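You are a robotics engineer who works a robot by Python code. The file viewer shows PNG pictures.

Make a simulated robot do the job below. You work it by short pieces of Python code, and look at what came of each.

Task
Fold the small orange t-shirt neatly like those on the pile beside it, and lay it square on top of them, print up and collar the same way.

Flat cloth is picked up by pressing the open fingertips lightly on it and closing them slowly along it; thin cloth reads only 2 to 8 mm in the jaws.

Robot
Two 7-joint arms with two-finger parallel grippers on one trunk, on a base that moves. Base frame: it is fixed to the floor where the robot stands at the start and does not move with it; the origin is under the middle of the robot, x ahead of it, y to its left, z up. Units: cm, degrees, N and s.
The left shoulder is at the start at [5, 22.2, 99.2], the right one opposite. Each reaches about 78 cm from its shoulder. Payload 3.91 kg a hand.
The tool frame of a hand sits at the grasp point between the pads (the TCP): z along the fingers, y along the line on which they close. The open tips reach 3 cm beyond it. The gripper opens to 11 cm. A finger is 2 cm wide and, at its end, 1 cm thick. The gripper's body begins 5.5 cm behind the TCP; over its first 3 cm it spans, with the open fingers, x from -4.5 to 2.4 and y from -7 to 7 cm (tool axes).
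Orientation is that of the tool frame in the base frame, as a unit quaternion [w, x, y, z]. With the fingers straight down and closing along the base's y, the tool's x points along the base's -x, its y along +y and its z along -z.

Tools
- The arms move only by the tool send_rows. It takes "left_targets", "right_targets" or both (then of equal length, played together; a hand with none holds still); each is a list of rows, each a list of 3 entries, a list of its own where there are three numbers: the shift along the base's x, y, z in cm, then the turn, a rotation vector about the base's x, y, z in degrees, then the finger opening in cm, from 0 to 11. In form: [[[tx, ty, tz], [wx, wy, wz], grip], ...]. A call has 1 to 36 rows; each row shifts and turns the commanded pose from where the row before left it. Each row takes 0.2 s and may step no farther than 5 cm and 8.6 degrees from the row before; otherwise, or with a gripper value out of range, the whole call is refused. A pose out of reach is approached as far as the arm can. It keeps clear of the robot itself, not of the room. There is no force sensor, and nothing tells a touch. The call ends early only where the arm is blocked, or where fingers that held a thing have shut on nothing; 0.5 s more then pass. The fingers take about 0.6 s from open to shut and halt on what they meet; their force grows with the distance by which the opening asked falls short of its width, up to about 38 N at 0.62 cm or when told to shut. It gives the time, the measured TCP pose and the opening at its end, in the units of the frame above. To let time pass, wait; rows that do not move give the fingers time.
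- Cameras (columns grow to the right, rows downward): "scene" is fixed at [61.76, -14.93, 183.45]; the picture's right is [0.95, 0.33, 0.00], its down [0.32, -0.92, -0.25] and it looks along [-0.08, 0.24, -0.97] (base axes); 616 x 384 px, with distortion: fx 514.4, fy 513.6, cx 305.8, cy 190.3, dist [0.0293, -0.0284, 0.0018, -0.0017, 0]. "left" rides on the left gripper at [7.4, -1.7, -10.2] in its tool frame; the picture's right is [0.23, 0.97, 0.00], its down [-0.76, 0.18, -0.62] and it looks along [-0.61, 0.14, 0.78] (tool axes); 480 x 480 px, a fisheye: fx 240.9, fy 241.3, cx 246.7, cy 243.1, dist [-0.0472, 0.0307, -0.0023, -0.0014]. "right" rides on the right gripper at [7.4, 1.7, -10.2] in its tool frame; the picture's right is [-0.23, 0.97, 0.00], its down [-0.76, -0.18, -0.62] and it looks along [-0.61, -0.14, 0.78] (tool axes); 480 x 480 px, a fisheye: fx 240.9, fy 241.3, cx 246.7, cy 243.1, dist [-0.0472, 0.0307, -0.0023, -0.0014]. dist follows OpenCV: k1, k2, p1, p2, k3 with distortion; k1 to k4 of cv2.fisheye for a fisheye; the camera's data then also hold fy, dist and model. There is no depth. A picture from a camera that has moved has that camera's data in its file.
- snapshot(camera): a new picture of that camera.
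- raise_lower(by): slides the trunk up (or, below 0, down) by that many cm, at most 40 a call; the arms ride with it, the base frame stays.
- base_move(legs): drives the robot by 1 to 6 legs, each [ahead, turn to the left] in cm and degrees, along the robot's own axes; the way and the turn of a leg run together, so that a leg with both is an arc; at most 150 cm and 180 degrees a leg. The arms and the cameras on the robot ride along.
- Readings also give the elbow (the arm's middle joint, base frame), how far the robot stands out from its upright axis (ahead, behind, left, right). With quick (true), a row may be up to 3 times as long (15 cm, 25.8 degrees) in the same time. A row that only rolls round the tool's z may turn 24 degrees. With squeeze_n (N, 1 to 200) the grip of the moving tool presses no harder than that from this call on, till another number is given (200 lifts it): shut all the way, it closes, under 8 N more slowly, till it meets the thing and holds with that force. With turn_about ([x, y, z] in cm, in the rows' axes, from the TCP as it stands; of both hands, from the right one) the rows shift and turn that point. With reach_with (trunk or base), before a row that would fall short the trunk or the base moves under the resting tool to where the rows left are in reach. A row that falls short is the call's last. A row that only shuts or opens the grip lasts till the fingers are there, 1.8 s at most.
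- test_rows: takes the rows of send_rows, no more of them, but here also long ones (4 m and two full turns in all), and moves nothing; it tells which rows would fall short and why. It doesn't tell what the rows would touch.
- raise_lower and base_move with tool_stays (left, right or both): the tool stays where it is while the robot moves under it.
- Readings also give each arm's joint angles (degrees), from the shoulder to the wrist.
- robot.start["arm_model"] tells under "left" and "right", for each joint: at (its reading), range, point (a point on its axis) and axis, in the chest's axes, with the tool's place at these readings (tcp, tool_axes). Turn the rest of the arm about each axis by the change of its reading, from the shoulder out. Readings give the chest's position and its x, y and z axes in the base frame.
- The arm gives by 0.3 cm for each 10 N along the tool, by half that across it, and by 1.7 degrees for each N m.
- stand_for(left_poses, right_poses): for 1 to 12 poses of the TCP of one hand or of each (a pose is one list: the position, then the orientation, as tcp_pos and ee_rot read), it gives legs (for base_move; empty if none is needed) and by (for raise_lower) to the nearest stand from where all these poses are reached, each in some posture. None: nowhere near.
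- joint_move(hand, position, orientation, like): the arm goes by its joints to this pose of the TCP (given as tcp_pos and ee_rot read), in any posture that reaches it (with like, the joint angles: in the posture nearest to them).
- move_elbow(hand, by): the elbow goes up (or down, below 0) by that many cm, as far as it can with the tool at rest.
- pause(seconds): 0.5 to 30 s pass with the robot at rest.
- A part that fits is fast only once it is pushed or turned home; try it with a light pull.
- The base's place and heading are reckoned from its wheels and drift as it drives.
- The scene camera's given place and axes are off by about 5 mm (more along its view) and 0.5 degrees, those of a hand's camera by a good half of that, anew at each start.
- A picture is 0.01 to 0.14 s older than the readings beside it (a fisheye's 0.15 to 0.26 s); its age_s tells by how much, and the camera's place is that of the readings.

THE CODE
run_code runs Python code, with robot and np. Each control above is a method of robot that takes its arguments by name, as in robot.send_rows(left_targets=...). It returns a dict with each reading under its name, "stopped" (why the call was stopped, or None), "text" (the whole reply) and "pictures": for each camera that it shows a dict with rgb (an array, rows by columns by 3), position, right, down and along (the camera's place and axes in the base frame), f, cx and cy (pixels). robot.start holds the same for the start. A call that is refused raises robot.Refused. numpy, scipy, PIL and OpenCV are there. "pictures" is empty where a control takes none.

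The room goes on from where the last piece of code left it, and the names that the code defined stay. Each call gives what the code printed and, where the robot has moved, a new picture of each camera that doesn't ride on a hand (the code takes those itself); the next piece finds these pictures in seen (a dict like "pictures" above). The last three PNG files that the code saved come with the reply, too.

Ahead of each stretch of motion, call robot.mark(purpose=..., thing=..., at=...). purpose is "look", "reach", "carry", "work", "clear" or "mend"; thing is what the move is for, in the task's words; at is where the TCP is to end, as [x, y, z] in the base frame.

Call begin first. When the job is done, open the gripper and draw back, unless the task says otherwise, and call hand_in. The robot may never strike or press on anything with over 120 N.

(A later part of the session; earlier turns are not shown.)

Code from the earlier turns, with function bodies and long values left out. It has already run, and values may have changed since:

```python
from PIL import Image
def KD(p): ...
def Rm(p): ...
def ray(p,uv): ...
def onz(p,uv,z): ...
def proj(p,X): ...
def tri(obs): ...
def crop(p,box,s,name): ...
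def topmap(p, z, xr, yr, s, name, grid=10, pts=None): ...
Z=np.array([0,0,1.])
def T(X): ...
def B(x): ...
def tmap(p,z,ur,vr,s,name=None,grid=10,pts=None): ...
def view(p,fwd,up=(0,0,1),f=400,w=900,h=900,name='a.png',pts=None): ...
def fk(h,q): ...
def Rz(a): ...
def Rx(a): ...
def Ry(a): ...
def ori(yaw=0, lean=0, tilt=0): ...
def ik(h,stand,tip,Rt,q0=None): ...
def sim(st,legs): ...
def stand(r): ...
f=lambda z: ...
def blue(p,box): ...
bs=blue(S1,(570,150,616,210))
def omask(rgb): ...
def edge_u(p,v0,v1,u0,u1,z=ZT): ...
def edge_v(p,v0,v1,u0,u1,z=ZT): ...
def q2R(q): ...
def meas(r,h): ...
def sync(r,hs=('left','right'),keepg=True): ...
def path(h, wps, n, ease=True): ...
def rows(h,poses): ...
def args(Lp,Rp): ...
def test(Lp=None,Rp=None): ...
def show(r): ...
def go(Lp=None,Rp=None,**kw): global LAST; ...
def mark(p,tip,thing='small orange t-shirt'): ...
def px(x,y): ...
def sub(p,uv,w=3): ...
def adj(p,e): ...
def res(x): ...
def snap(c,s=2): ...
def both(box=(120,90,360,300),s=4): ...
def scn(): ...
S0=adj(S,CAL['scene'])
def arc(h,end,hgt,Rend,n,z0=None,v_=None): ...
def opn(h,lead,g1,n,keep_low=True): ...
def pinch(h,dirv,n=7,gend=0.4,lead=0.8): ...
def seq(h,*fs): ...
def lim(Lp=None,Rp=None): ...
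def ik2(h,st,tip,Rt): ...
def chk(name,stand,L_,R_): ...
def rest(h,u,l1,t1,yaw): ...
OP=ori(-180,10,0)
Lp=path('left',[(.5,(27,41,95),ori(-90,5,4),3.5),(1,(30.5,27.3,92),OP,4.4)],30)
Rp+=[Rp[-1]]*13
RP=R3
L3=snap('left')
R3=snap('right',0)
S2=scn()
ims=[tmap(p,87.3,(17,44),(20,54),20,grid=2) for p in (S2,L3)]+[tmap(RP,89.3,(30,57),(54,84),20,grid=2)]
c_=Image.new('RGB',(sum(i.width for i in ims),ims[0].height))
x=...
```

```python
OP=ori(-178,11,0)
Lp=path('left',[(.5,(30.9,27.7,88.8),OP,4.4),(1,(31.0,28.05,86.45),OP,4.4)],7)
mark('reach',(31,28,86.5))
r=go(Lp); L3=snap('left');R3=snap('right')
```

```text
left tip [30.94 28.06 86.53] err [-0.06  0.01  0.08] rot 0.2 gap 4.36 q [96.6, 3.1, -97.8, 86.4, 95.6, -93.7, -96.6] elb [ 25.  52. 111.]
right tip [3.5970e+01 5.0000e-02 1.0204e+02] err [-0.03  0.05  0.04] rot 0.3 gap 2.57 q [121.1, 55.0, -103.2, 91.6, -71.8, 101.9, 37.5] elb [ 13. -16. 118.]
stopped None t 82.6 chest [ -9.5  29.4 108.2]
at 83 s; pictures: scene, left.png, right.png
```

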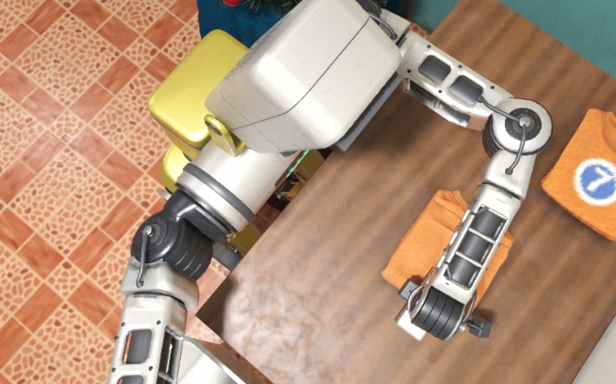

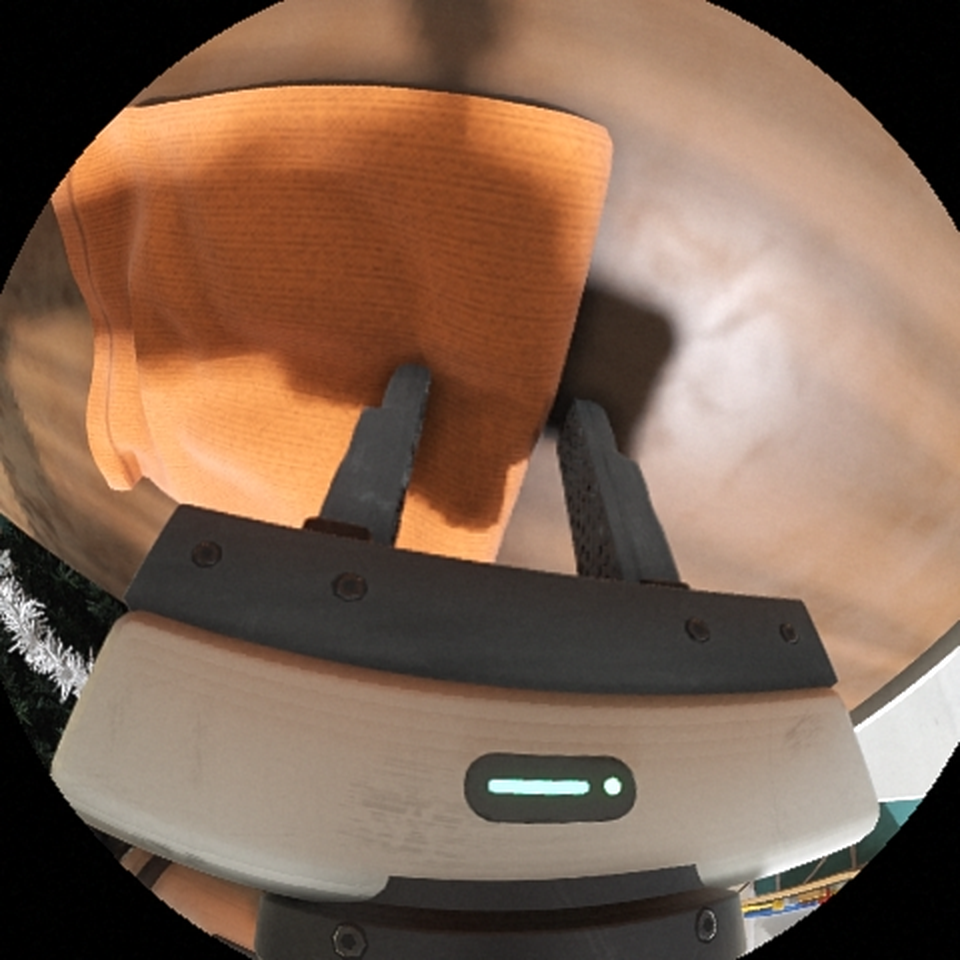

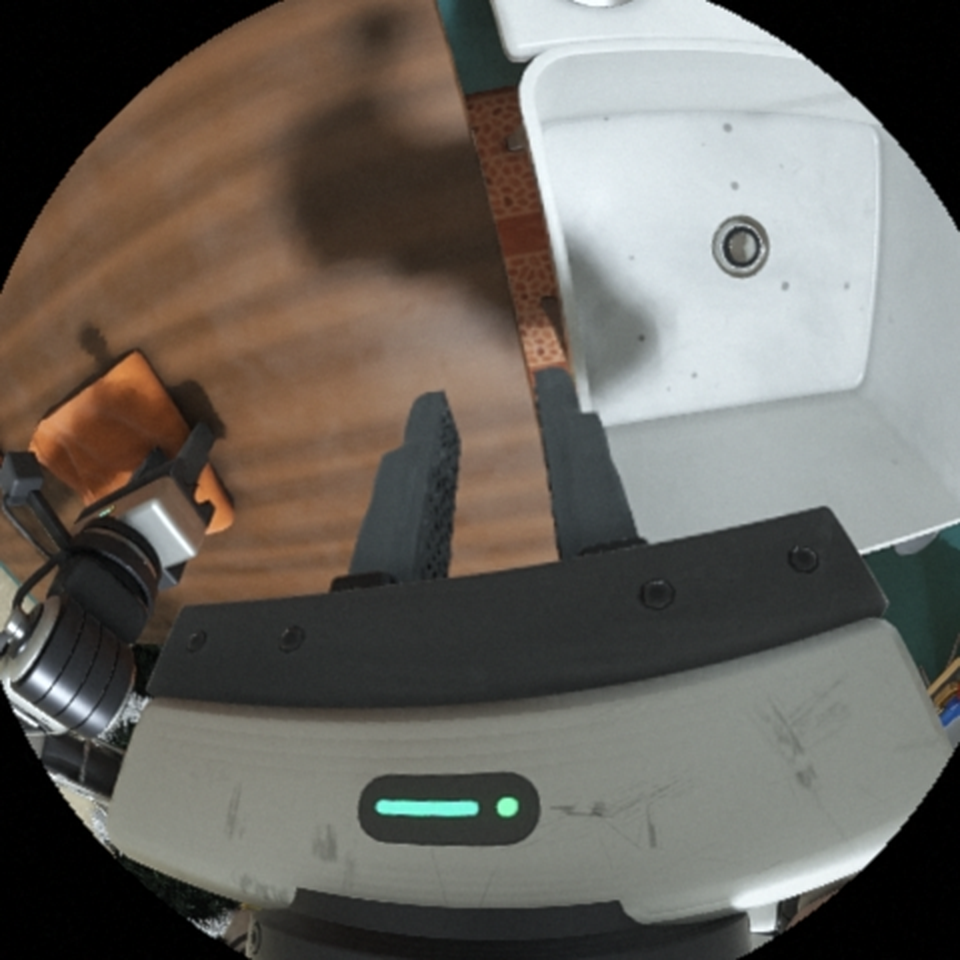

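```python
Lp=pinch('left',(-0.035,0.98,0),n=10,gend=0.9,lead=0.8)
Lp=[(t+[0,0,-0.05+0.1*i/10],Rr,g) for i,(t,Rr,g) in enumerate(Lp)]
mark('work',(31,29.8,86.5))
r=go(Lp); L3=snap('left');R3=snap('right',0); crop(R3,(0,160,140,290),7,'a.png')
```

```text
left tip [30.88 29.81 86.55] err [-0.06  0.04  0.05] rot 0.1 gap 0.46 q [98.0, 6.1, -99.0, 89.6, 96.5, -92.9, -96.6] elb [ 25.  54. 112.]
right tip [3.5980e+01 5.0000e-02 1.0203e+02] err [-0.02  0.05  0.03] rot 0.3 gap 2.57 q [121.2, 54.9, -103.1, 91.4, -71.7, 102.1, 37.5] elb [ 13. -16. 117.]
stopped None t 85.7 chest [ -9.5  29.4 108. ]
at 87 s; pictures: scene, left.png, a.png
```

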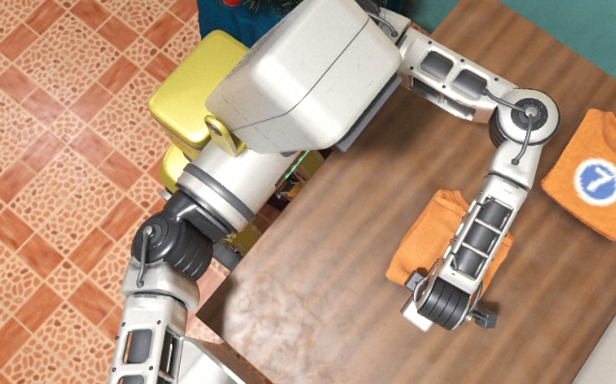

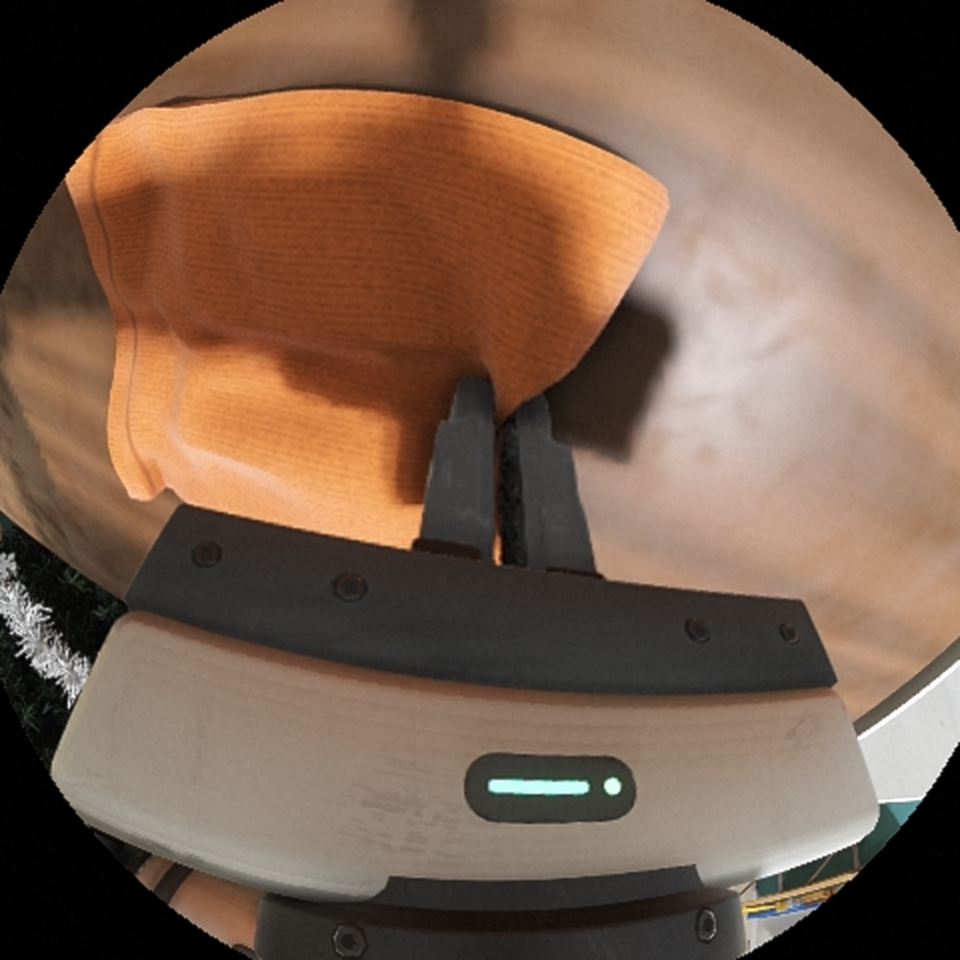

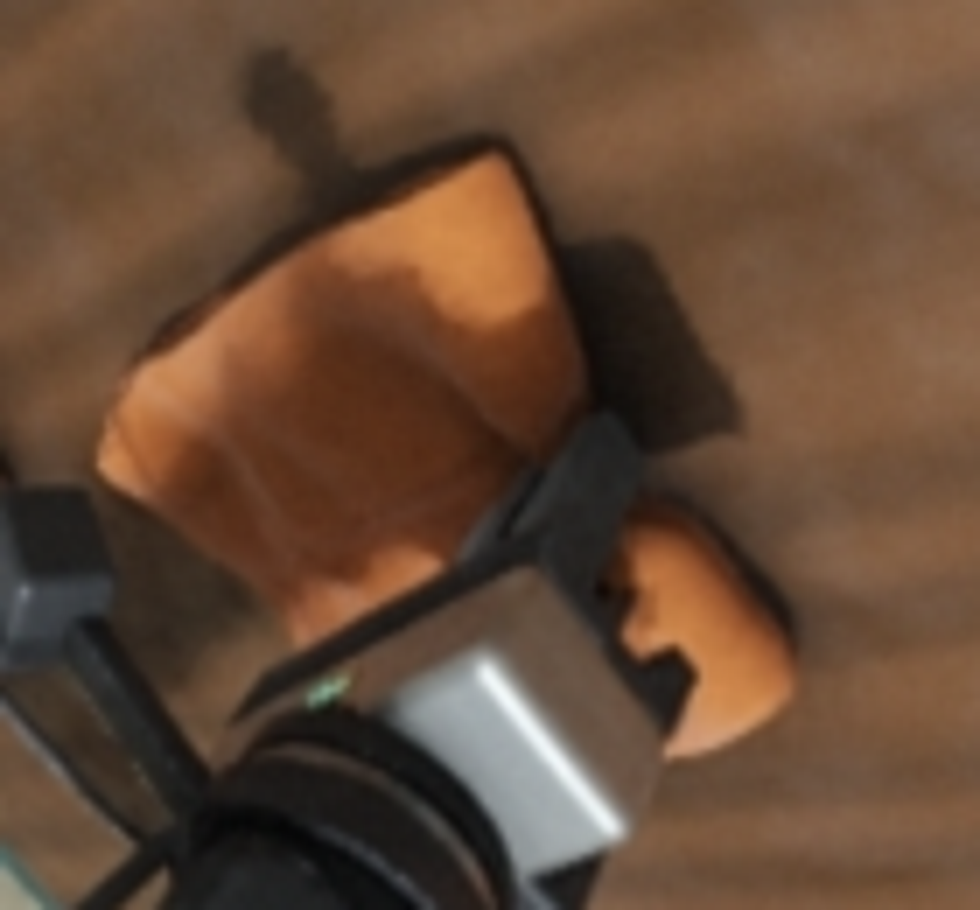

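```python
Lp=path('left',[(.25,(30.9,31.6,92),ori(-178,17,0),0),(.6,(30.8,36.5,99.5),ori(-178,16,0),0),(1,(30.6,43,105.5),ori(-178,8,0),0)],15)
test(Lp); mark('carry',(30.6,43,105.5))
r=go(Lp); L3=snap('left');R3=snap('right',0); view(R3,B([30,43,95])-R3['position'],f=900,name='a.png')
```

```text
every row is in reach
left tip [ 30.51  43.08 105.49] err [-0.09  0.08 -0.01] rot 0.2 gap 0.46 q [123.8, 29.6, -96.7, 96.4, 116.8, -104.4, -112.9] elb [ 17.  65. 123.]
right tip [3.5980e+01 7.0000e-02 1.0204e+02] err [-0.02  0.07  0.04] rot 0.3 gap 2.57 q [121.2, 54.9, -103.2, 91.4, -71.8, 102.0, 37.5] elb [ 13. -16. 117.]
stopped None t 93.8 chest [ -9.5  29.5 108.1]
at 95 s; pictures: scene, left.png, a.png
```

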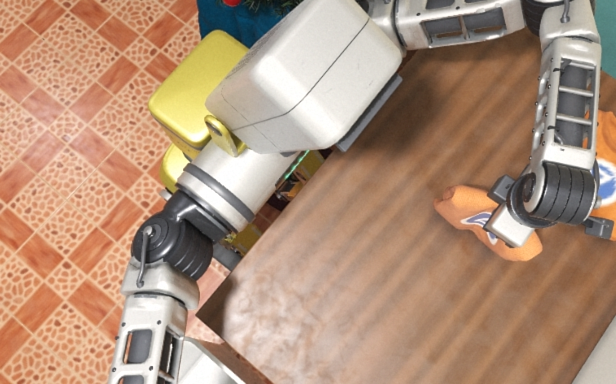

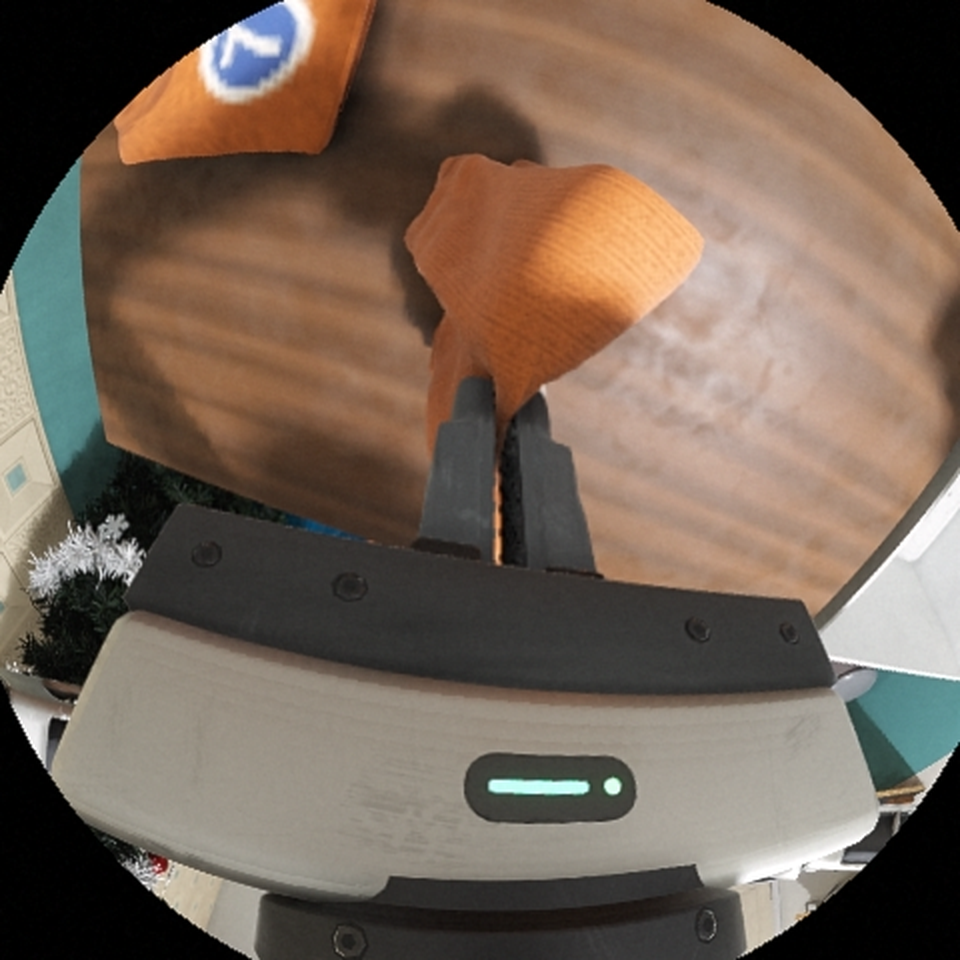

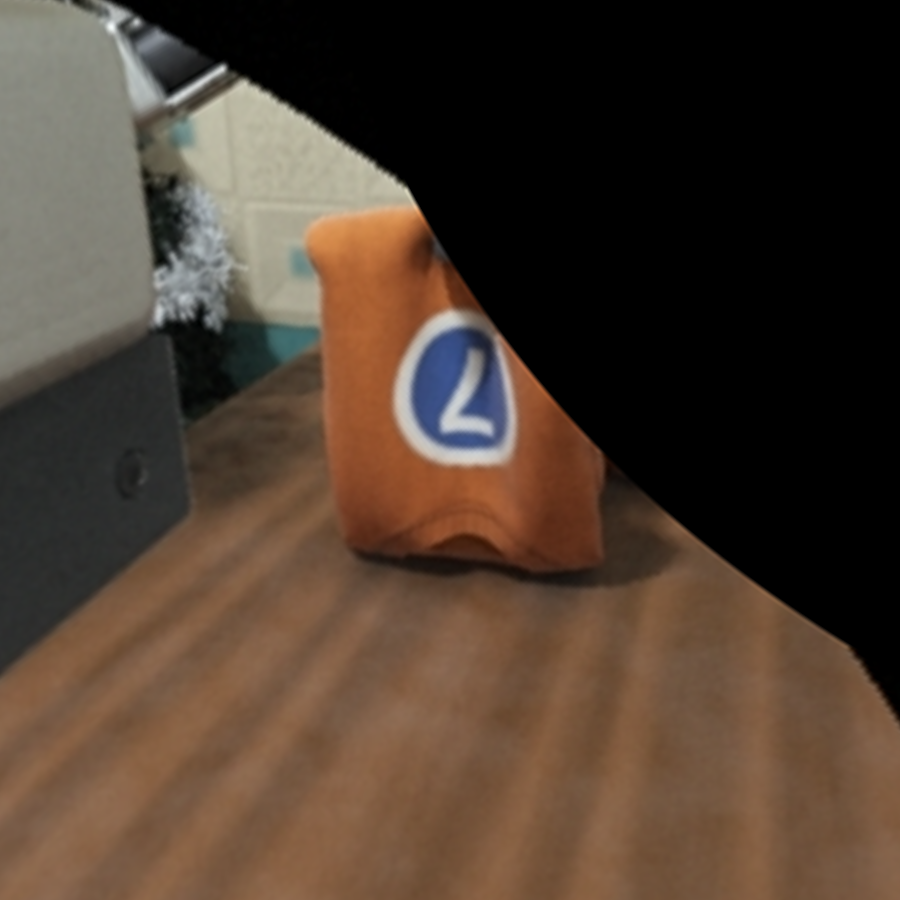

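```python
mark('carry',(44.3,80,112.5))
r=robot.raise_lower(by=7.5); LAST=r; sync(r); show(r)
OQ=ori(2,16,0)
Lp=path('left',[(.5,(38.5,60,113.5),ori(-88,11,0),0),(1,(44.2,79.5,112.0),OQ,0)],32)
lim(Lp); test(Lp)
L3=snap('left');R3=snap('right',0); view(R3,B([30,43,100])-R3['position'],f=900,name='a.png')
```

```text
left tip [ 30.57  43.03 112.87] err [0. 0. 0.] rot 0.0 gap 0.46 q [124.1, 29.5, -97.6, 96.5, 117.0, -103.8, -113.1] elb [ 17.  65. 130.]
right tip [3.6010e+01 3.0000e-02 1.0942e+02] err [0. 0. 0.] rot 0.0 gap 2.57 q [122.0, 54.8, -104.7, 91.5, -71.3, 101.3, 37.3] elb [ 13. -16. 125.]
stopped None t 96.3 chest [ -9.5  29.4 115.7]
left_targets 32 max step 1.61 7.55
every row is in reach
at 97 s; pictures: scene, left.png, a.png
```

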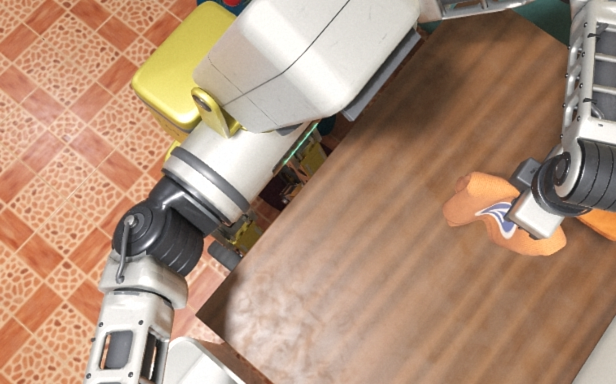

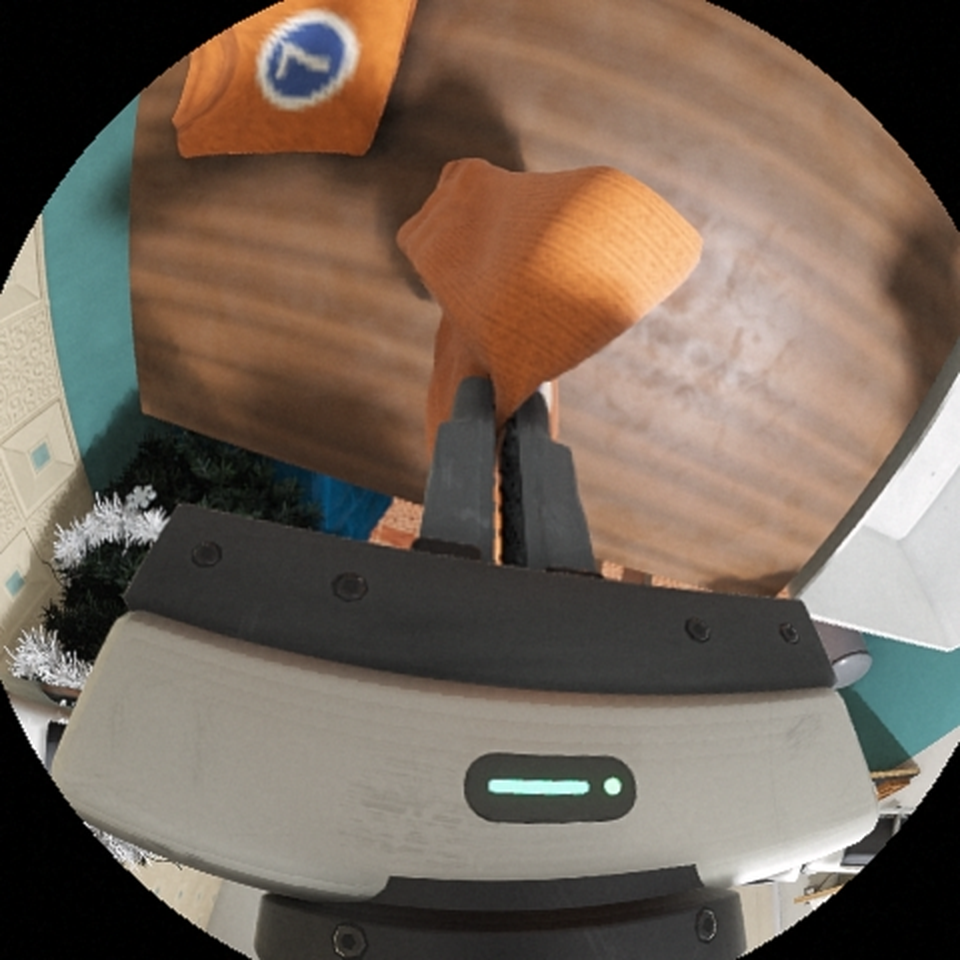

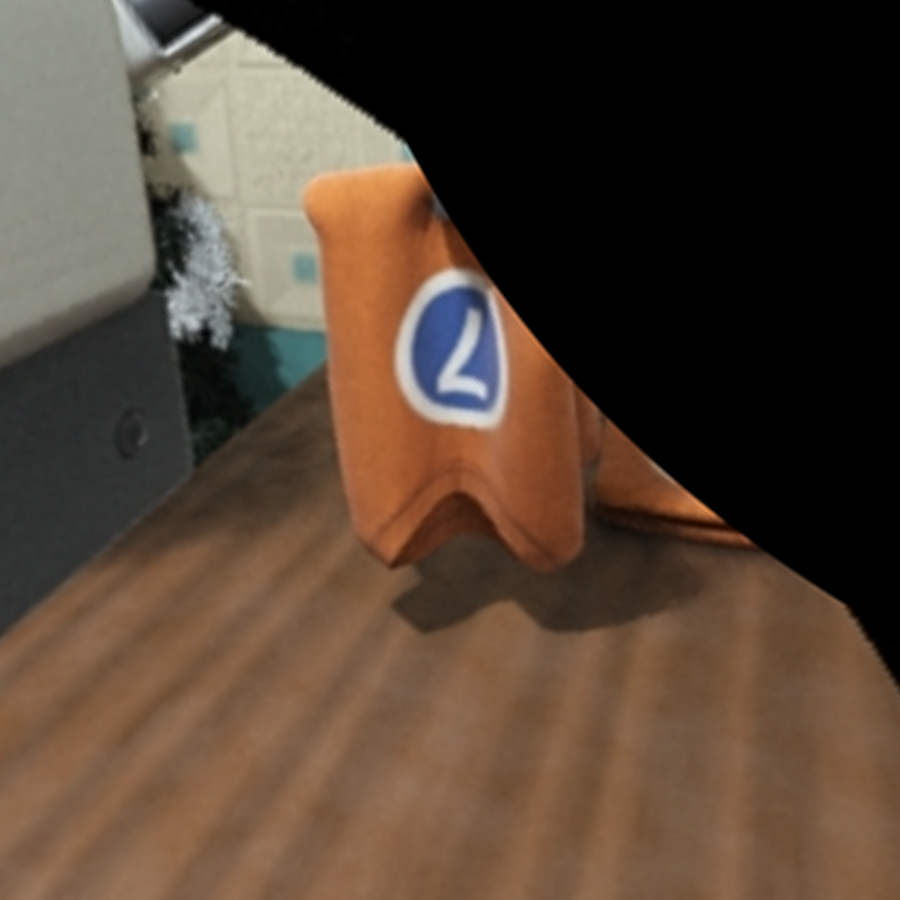

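```python
LH=L3; SH=scn()
r=go(Lp); L3=snap('left');R3=snap('right',0); S2=scn(); view(R3,B([44,75,98])-R3['position'],f=1400,name='a.png')
```

```text
left tip [ 44.17  79.56 112.12] err [-0.03  0.06  0.12] rot 0.2 gap 0.4 q [120.8, 38.4, -122.8, 39.5, 98.2, -98.8, -5.4] elb [ 16.  69. 127.]
right tip [3.6000e+01 6.0000e-02 1.0952e+02] err [-0.    0.03  0.1 ] rot 0.1 gap 2.57 q [122.2, 54.7, -104.6, 91.4, -71.2, 101.4, 37.2] elb [ 13. -16. 125.]
stopped None t 108.1 chest [ -9.5  29.4 115.6]
at 109 s; pictures: scene, left.png, a.png
```

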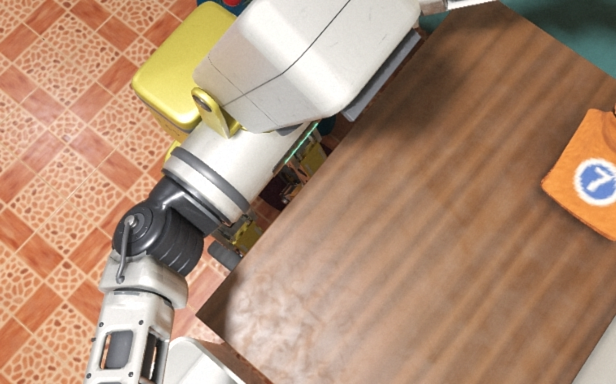

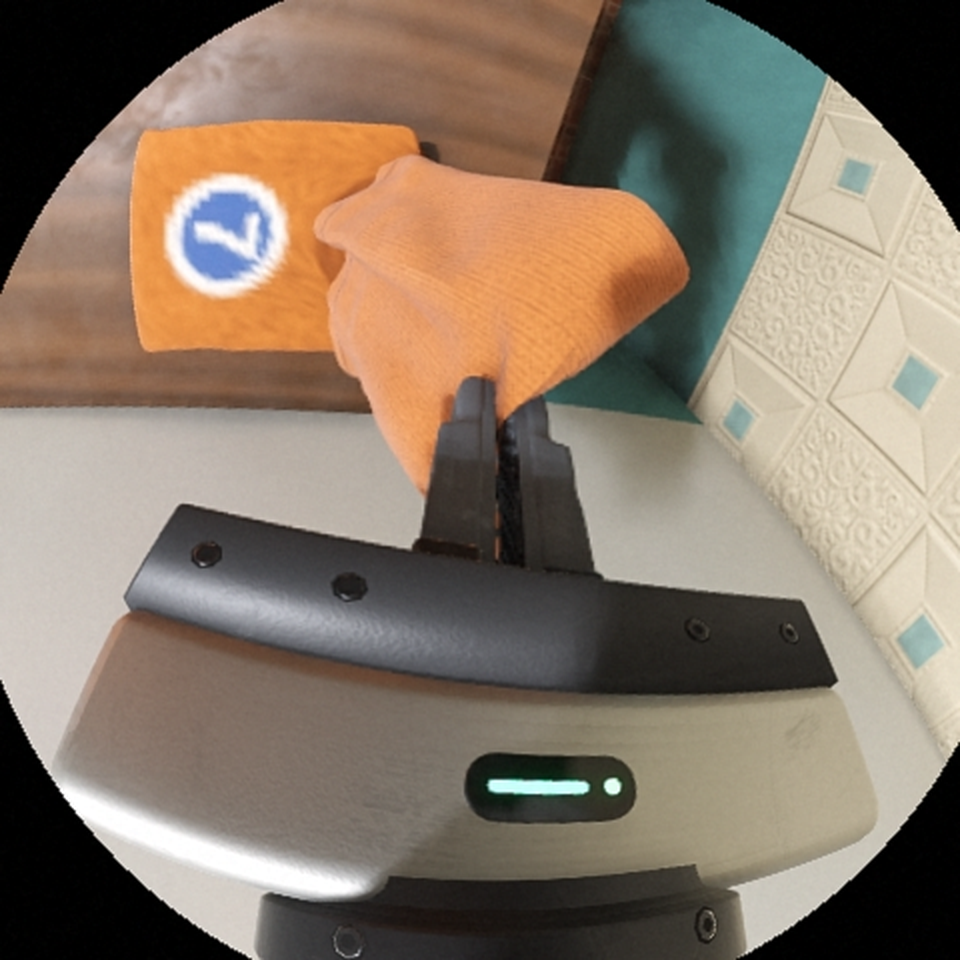

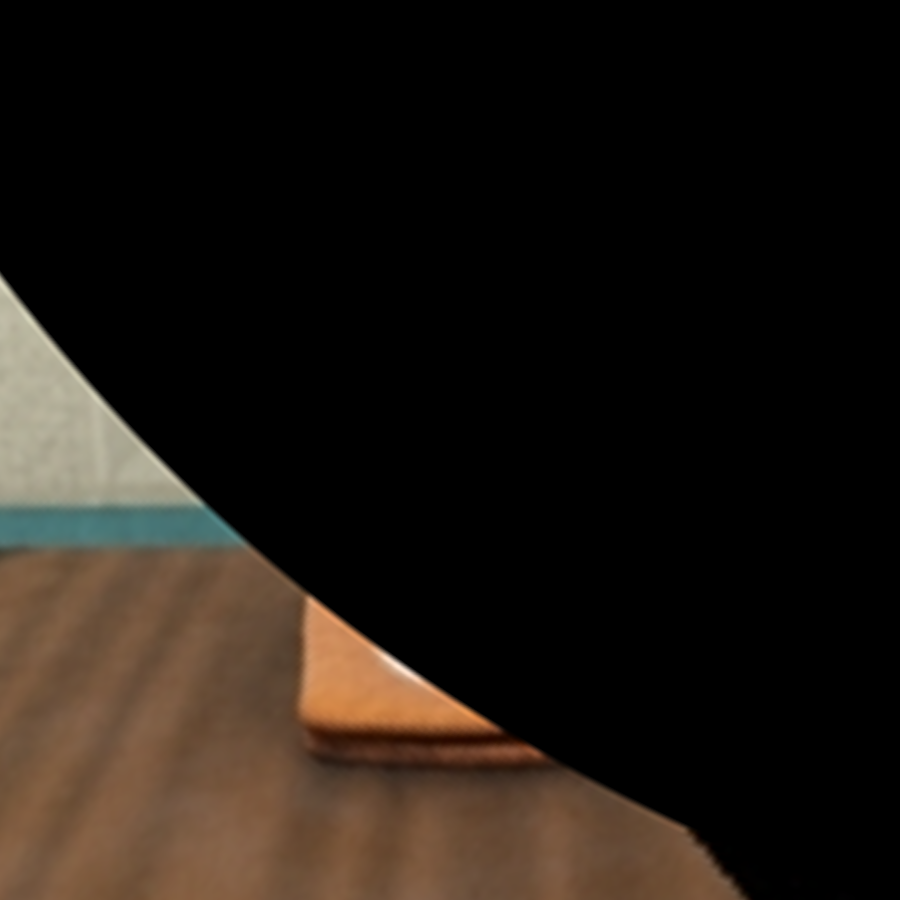

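```python
LQ=L3
bq=blue(LQ,(85,90,142,145)); brp=blue(RP,(55,110,110,185)); print(bq,brp)
for o in ([(LQ,bq),(RP,brp)],[(LQ,bq),(S0,bs)],[(RP,brp),(S0,bs)]):
    X,e=tri(o); print(T(X).round(2),e)
tmap(LQ,89.5,(30,62),(54,92),22,'a.png',grid=2)
for z in (93,95,97): print(z,T(onz(LQ,[px(314,228),px(328,305),px(340,362),px(382,165),px(415,155)],z)).round(1)[:,:2].tolist())
tmap(SH,100,(15,45),(30,60),24,'b.png',grid=2);
```

```text
[112.56689262 117.07709312] [ 82.48451996 148.11724091]
[44.36 65.89 89.72] [0.19, 0.19]
[44.14 65.83 89.41] [0.1, 0.1]
[44.28 65.88 89.59] [0.31, 0.31]
93 [[42.8, 72.4], [48.1, 74.1], [52.3, 75.4], [38.2, 75.9], [37.2, 77.7]]
95 [[42.4, 72.5], [47.4, 74.1], [51.3, 75.3], [38.1, 75.8], [37.2, 77.5]]
97 [[42.0, 72.6], [46.6, 74.0], [50.4, 75.2], [38.0, 75.6], [37.2, 77.2]]
at 109 s; pictures: a.png, b.png
```

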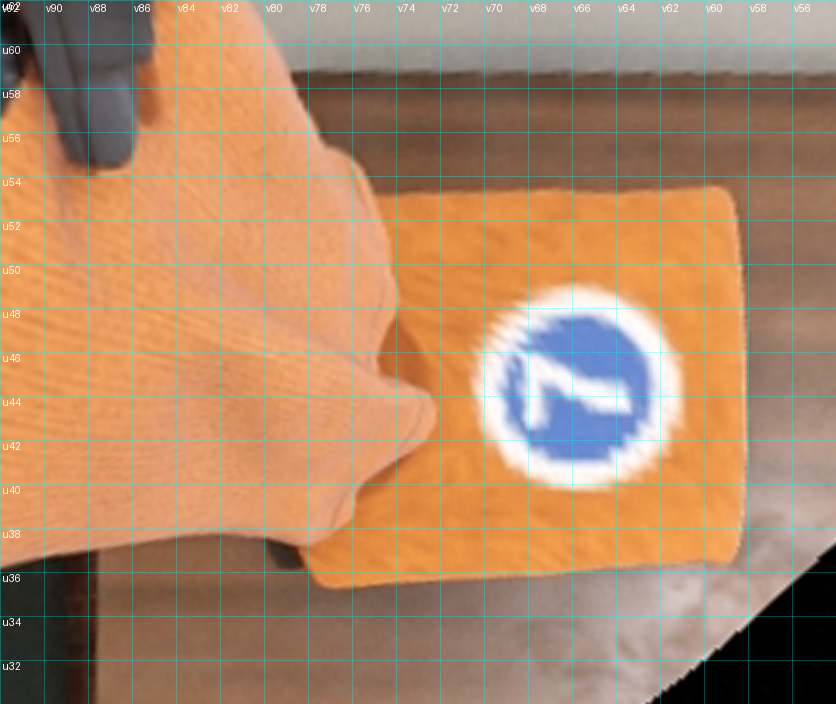

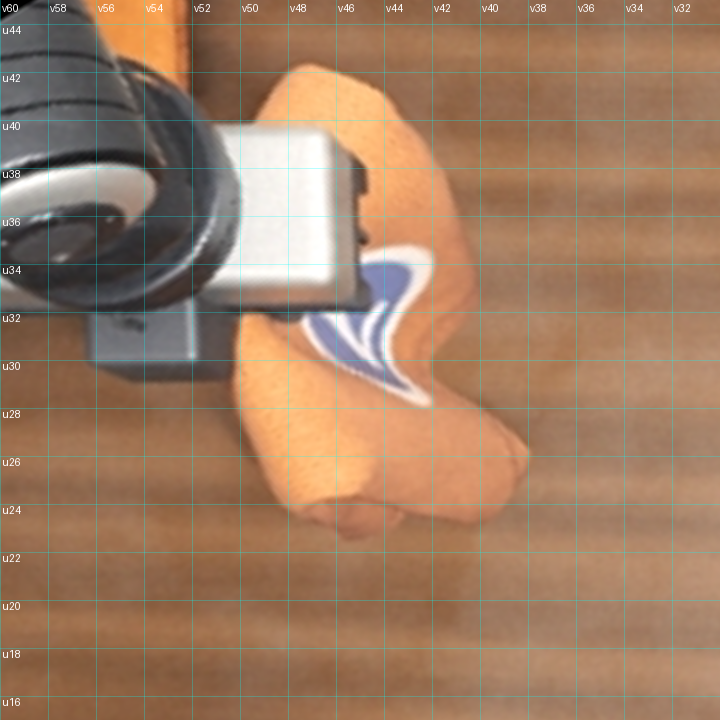

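```python
Lp=path('left',[(.55,(44.1,86.3,110.3),ori(2,23,0),0),(1,(44.1,87.0,105.9),ori(2,27,0),0)],13)
lim(Lp); test(Lp+[(np.array([44.2,78,104.5]),ori(2,32,0),0),(np.array([44.6,66,96]),ori(2,45,0),0),(np.array([44.9,62,91]),ori(2,50,0),0)])
mark('carry',(44.9,62,91))
r=go(Lp); L3=snap('left'); tmap(L3,89.0,(30,62),(54,96),20,'a.png',grid=2);
```

```text
left_targets 13 max step 1.24 1.31
every row is in reach
left tip [ 44.05  87.05 106.  ] err [-0.05  0.05  0.1 ] rot 0.5 gap 0.4 q [114.8, 44.0, -125.1, 43.5, 87.2, -87.9, -4.8] elb [ 16.  72. 124.]
right tip [3.6000e+01 6.0000e-02 1.0952e+02] err [-0.01  0.03  0.1 ] rot 0.0 gap 2.57 q [122.2, 54.7, -104.6, 91.4, -71.2, 101.4, 37.2] elb [ 13. -16. 125.]
stopped None t 112.5 chest [ -9.5  29.4 115.6]
at 113 s; pictures: scene, left.png, a.png
```

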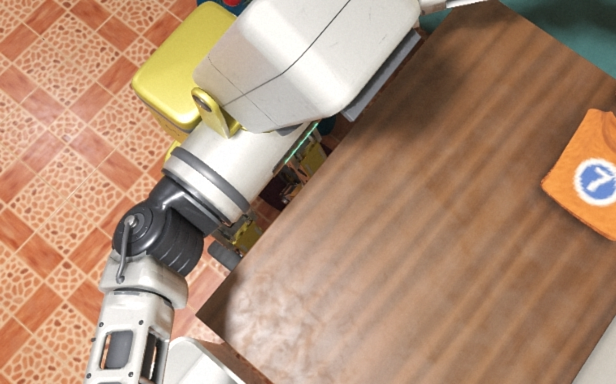

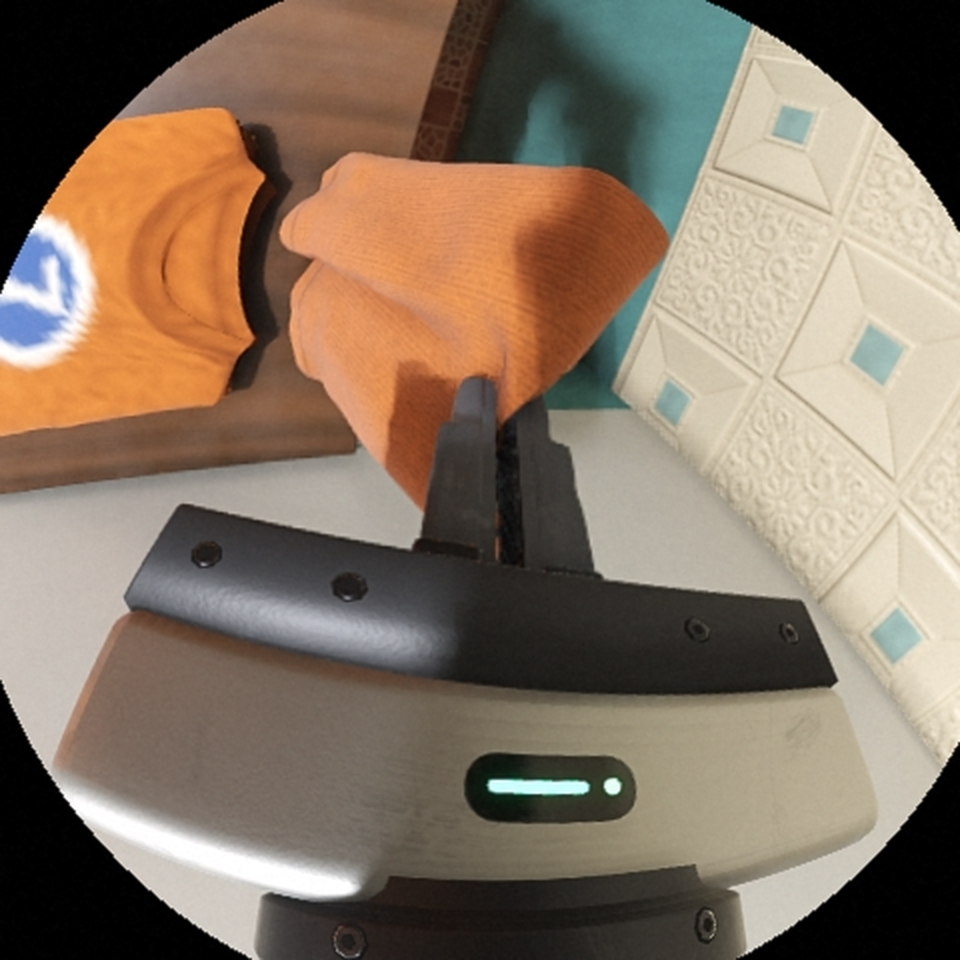

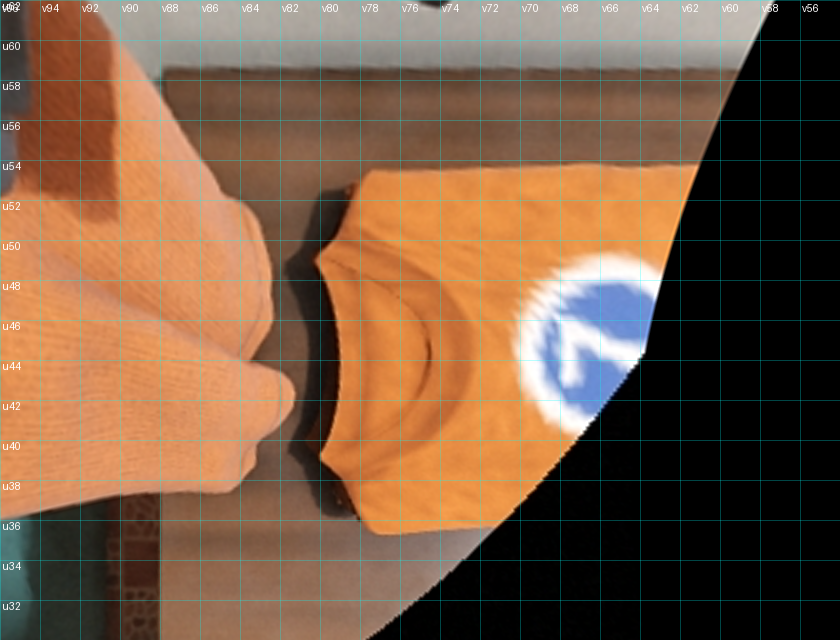

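```python
LAY=path('left',[(.15,(44.1,83.2,104.9),ori(2,30,0),0),(.38,(44.25,77,103.2),ori(2,36,0),0),(.6,(44.45,71.3,99.6),ori(2,43,0),0),(.82,(44.7,66,94.8),ori(2,49,0),0),(1,(44.85,62.6,91.6),ori(2,52,0),0)],28)
lim(LAY); test(LAY)
r=go(LAY[:18]); L3=snap('left'); S2=scn(); crop(S2,(496,90,616,260),5,'a.png')
```

```text
left_targets 28 max step 1.59 1.52
every row is in reach
left tip [44.48 69.13 97.81] err [-0.07  0.02  0.06] rot 0.2 gap 0.4 q [107.2, 31.1, -125.8, 72.8, 75.6, -96.6, 38.4] elb [ 20.  66. 122.]
right tip [3.6000e+01 7.0000e-02 1.0953e+02] err [-0.01  0.04  0.11] rot 0.1 gap 2.57 q [122.2, 54.7, -104.6, 91.4, -71.2, 101.4, 37.2] elb [ 13. -16. 125.]
stopped None t 117.4 chest [ -9.5  29.5 115.6]
at 118 s; pictures: scene, left.png, a.png
```

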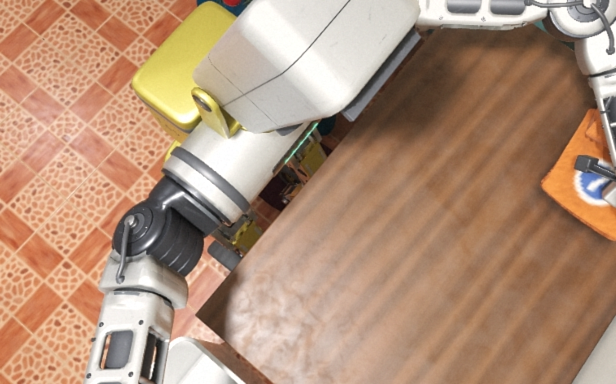

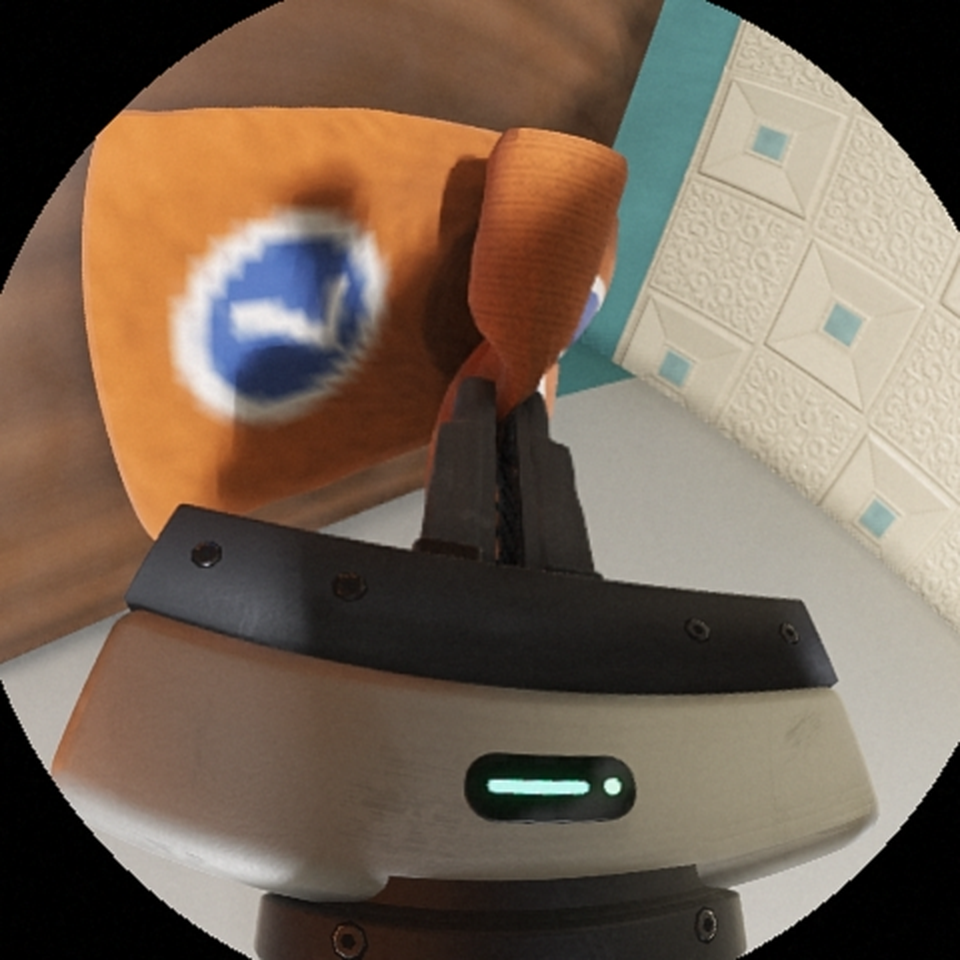

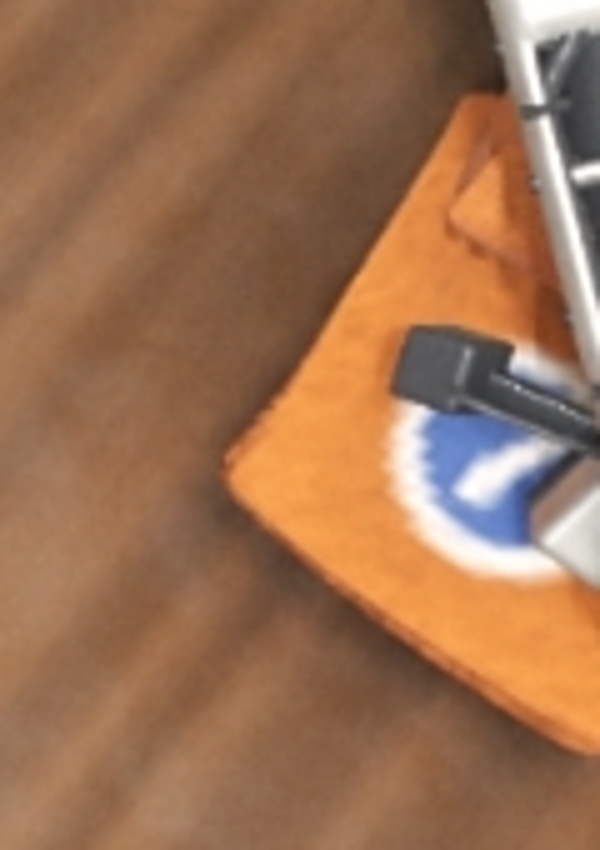

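```python
r=go(LAY[18:]); L3=snap('left'); S2=scn(); crop(S2,(496,90,616,260),5,'a.png')
R3=snap('right',0); view(R3,B([44,65,92])-R3['position'],f=1800,name='b.png')
```

```text
left tip [44.81 62.72 91.71] err [-0.04  0.12  0.11] rot 0.2 gap 0.4 q [97.4, 18.1, -127.4, 66.2, 74.4, -98.3, 48.2] elb [ 24.  60. 118.]
right tip [3.6000e+01 6.0000e-02 1.0952e+02] err [-0.    0.03  0.1 ] rot 0.1 gap 2.57 q [122.1, 54.8, -104.7, 91.5, -71.3, 101.3, 37.3] elb [ 13. -16. 125.]
stopped None t 120.2 chest [ -9.5  29.4 115.7]
at 121 s; pictures: scene, left.png, a.png, b.png
```

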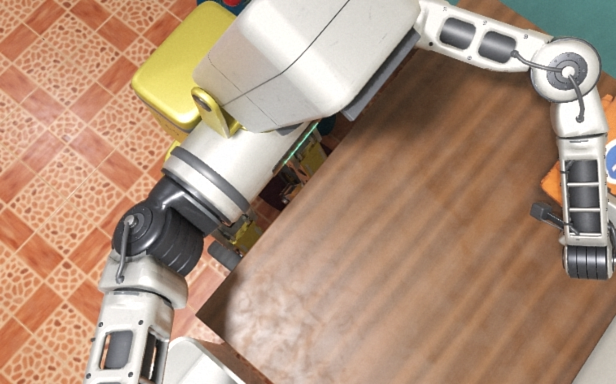

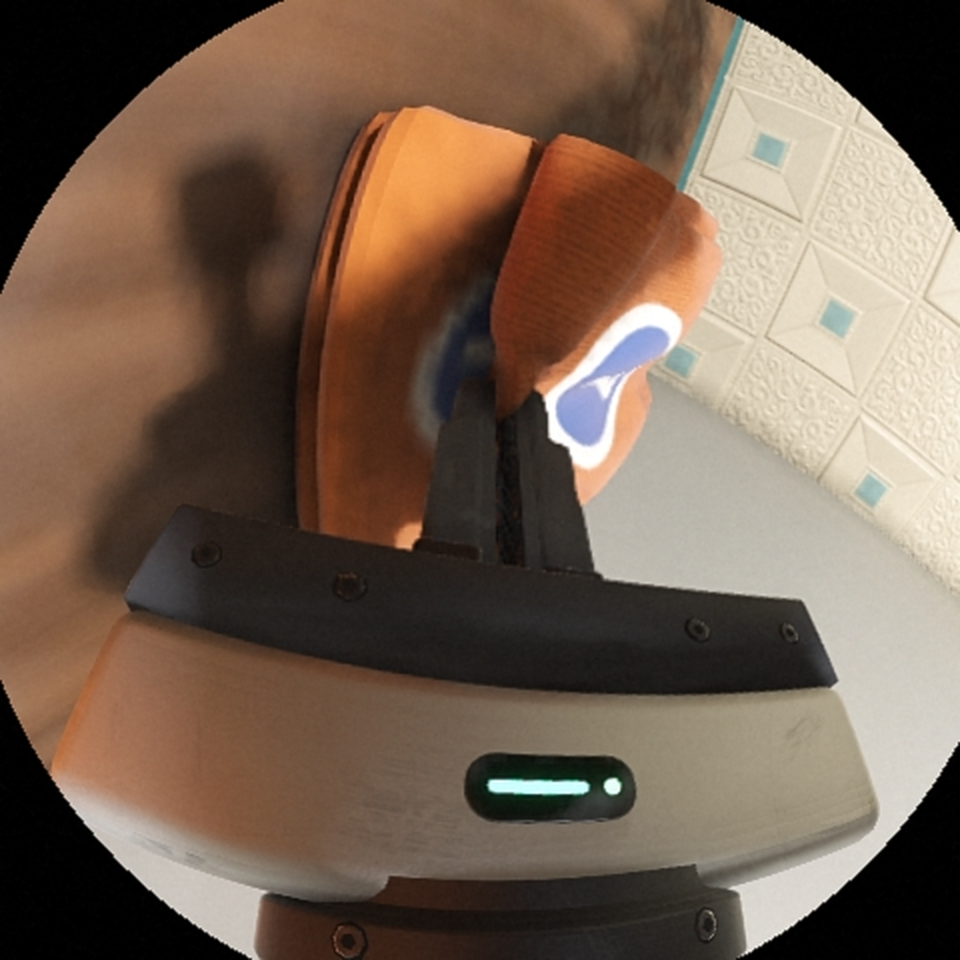

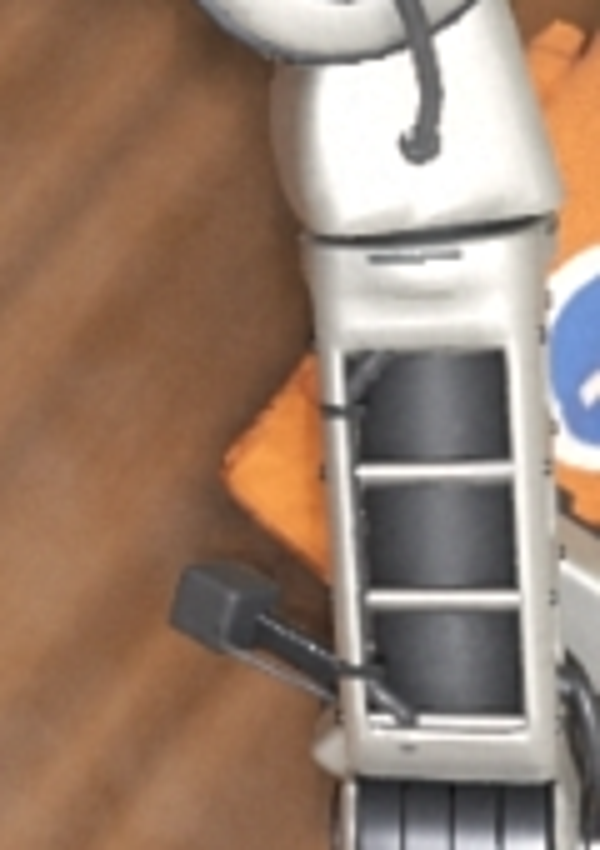

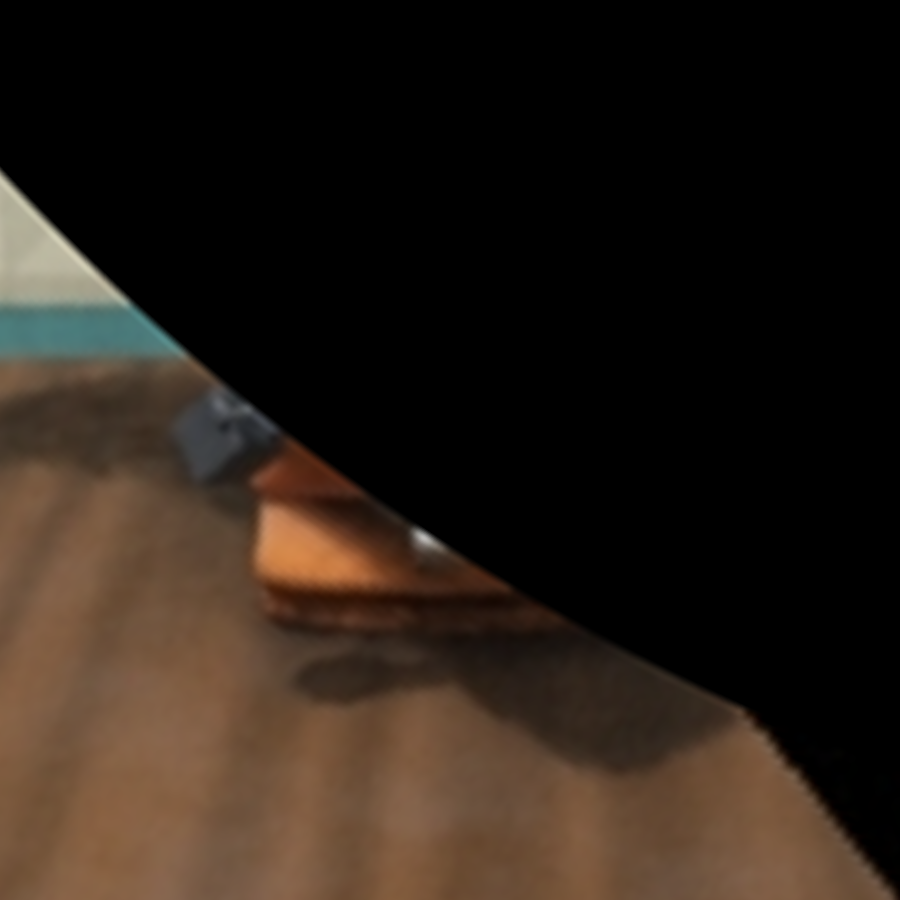

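```python
for z in (88,90,92,94): print(z,T(onz(S2,[(607.5,93.5),(612.5,96),(602,99)],z)).round(1)[:,:2].tolist())
print('pile shoulder',T(onz(S0,[(589.5,109)],89.4)).round(1))
for n,o in {'printnear':[(S2,(606,160)),(L3,px(655,305))],'wing':[(L3,px(562,134)),(R3,proj(R3,R3['position']+50*(lambda f:(f+(-198/1800)*np.cross(f,Z)/np.linalg.norm(np.cross(f,Z))+(32/1800)*np.cross(f,np.cross(f,Z)/np.linalg.norm(np.cross(f,Z)))))((B([44,65,92])-R3['position'])/np.linalg.norm(B([44,65,92])-R3['position'])))[0])]}.items():
    X,e=tri(o); print(n,T(X).round(1),e)
print('cam',T(L3['position']))
view(L3,B([44,70,91])-L3['position'],f=520,name='a.png',w=1100,h=800)
```

```text
88 [[36.5, 83.7], [37.5, 83.8], [36.2, 81.9]]
90 [[36.1, 82.1], [37.1, 82.3], [35.8, 80.5]]
92 [[35.6, 80.6], [36.7, 80.8], [35.4, 79.0]]
94 [[35.2, 79.1], [36.2, 79.3], [35.0, 77.5]]
pile shoulder [[35.1 77.5 89.4]]
printnear [41.2 67.9 93.6] [0.66, 0.66]
wing [36.9 56.  95. ] [0.02, 0.02]
cam [37.56128515 50.8651399  98.14063075]
at 121 s; pictures: a.png
```

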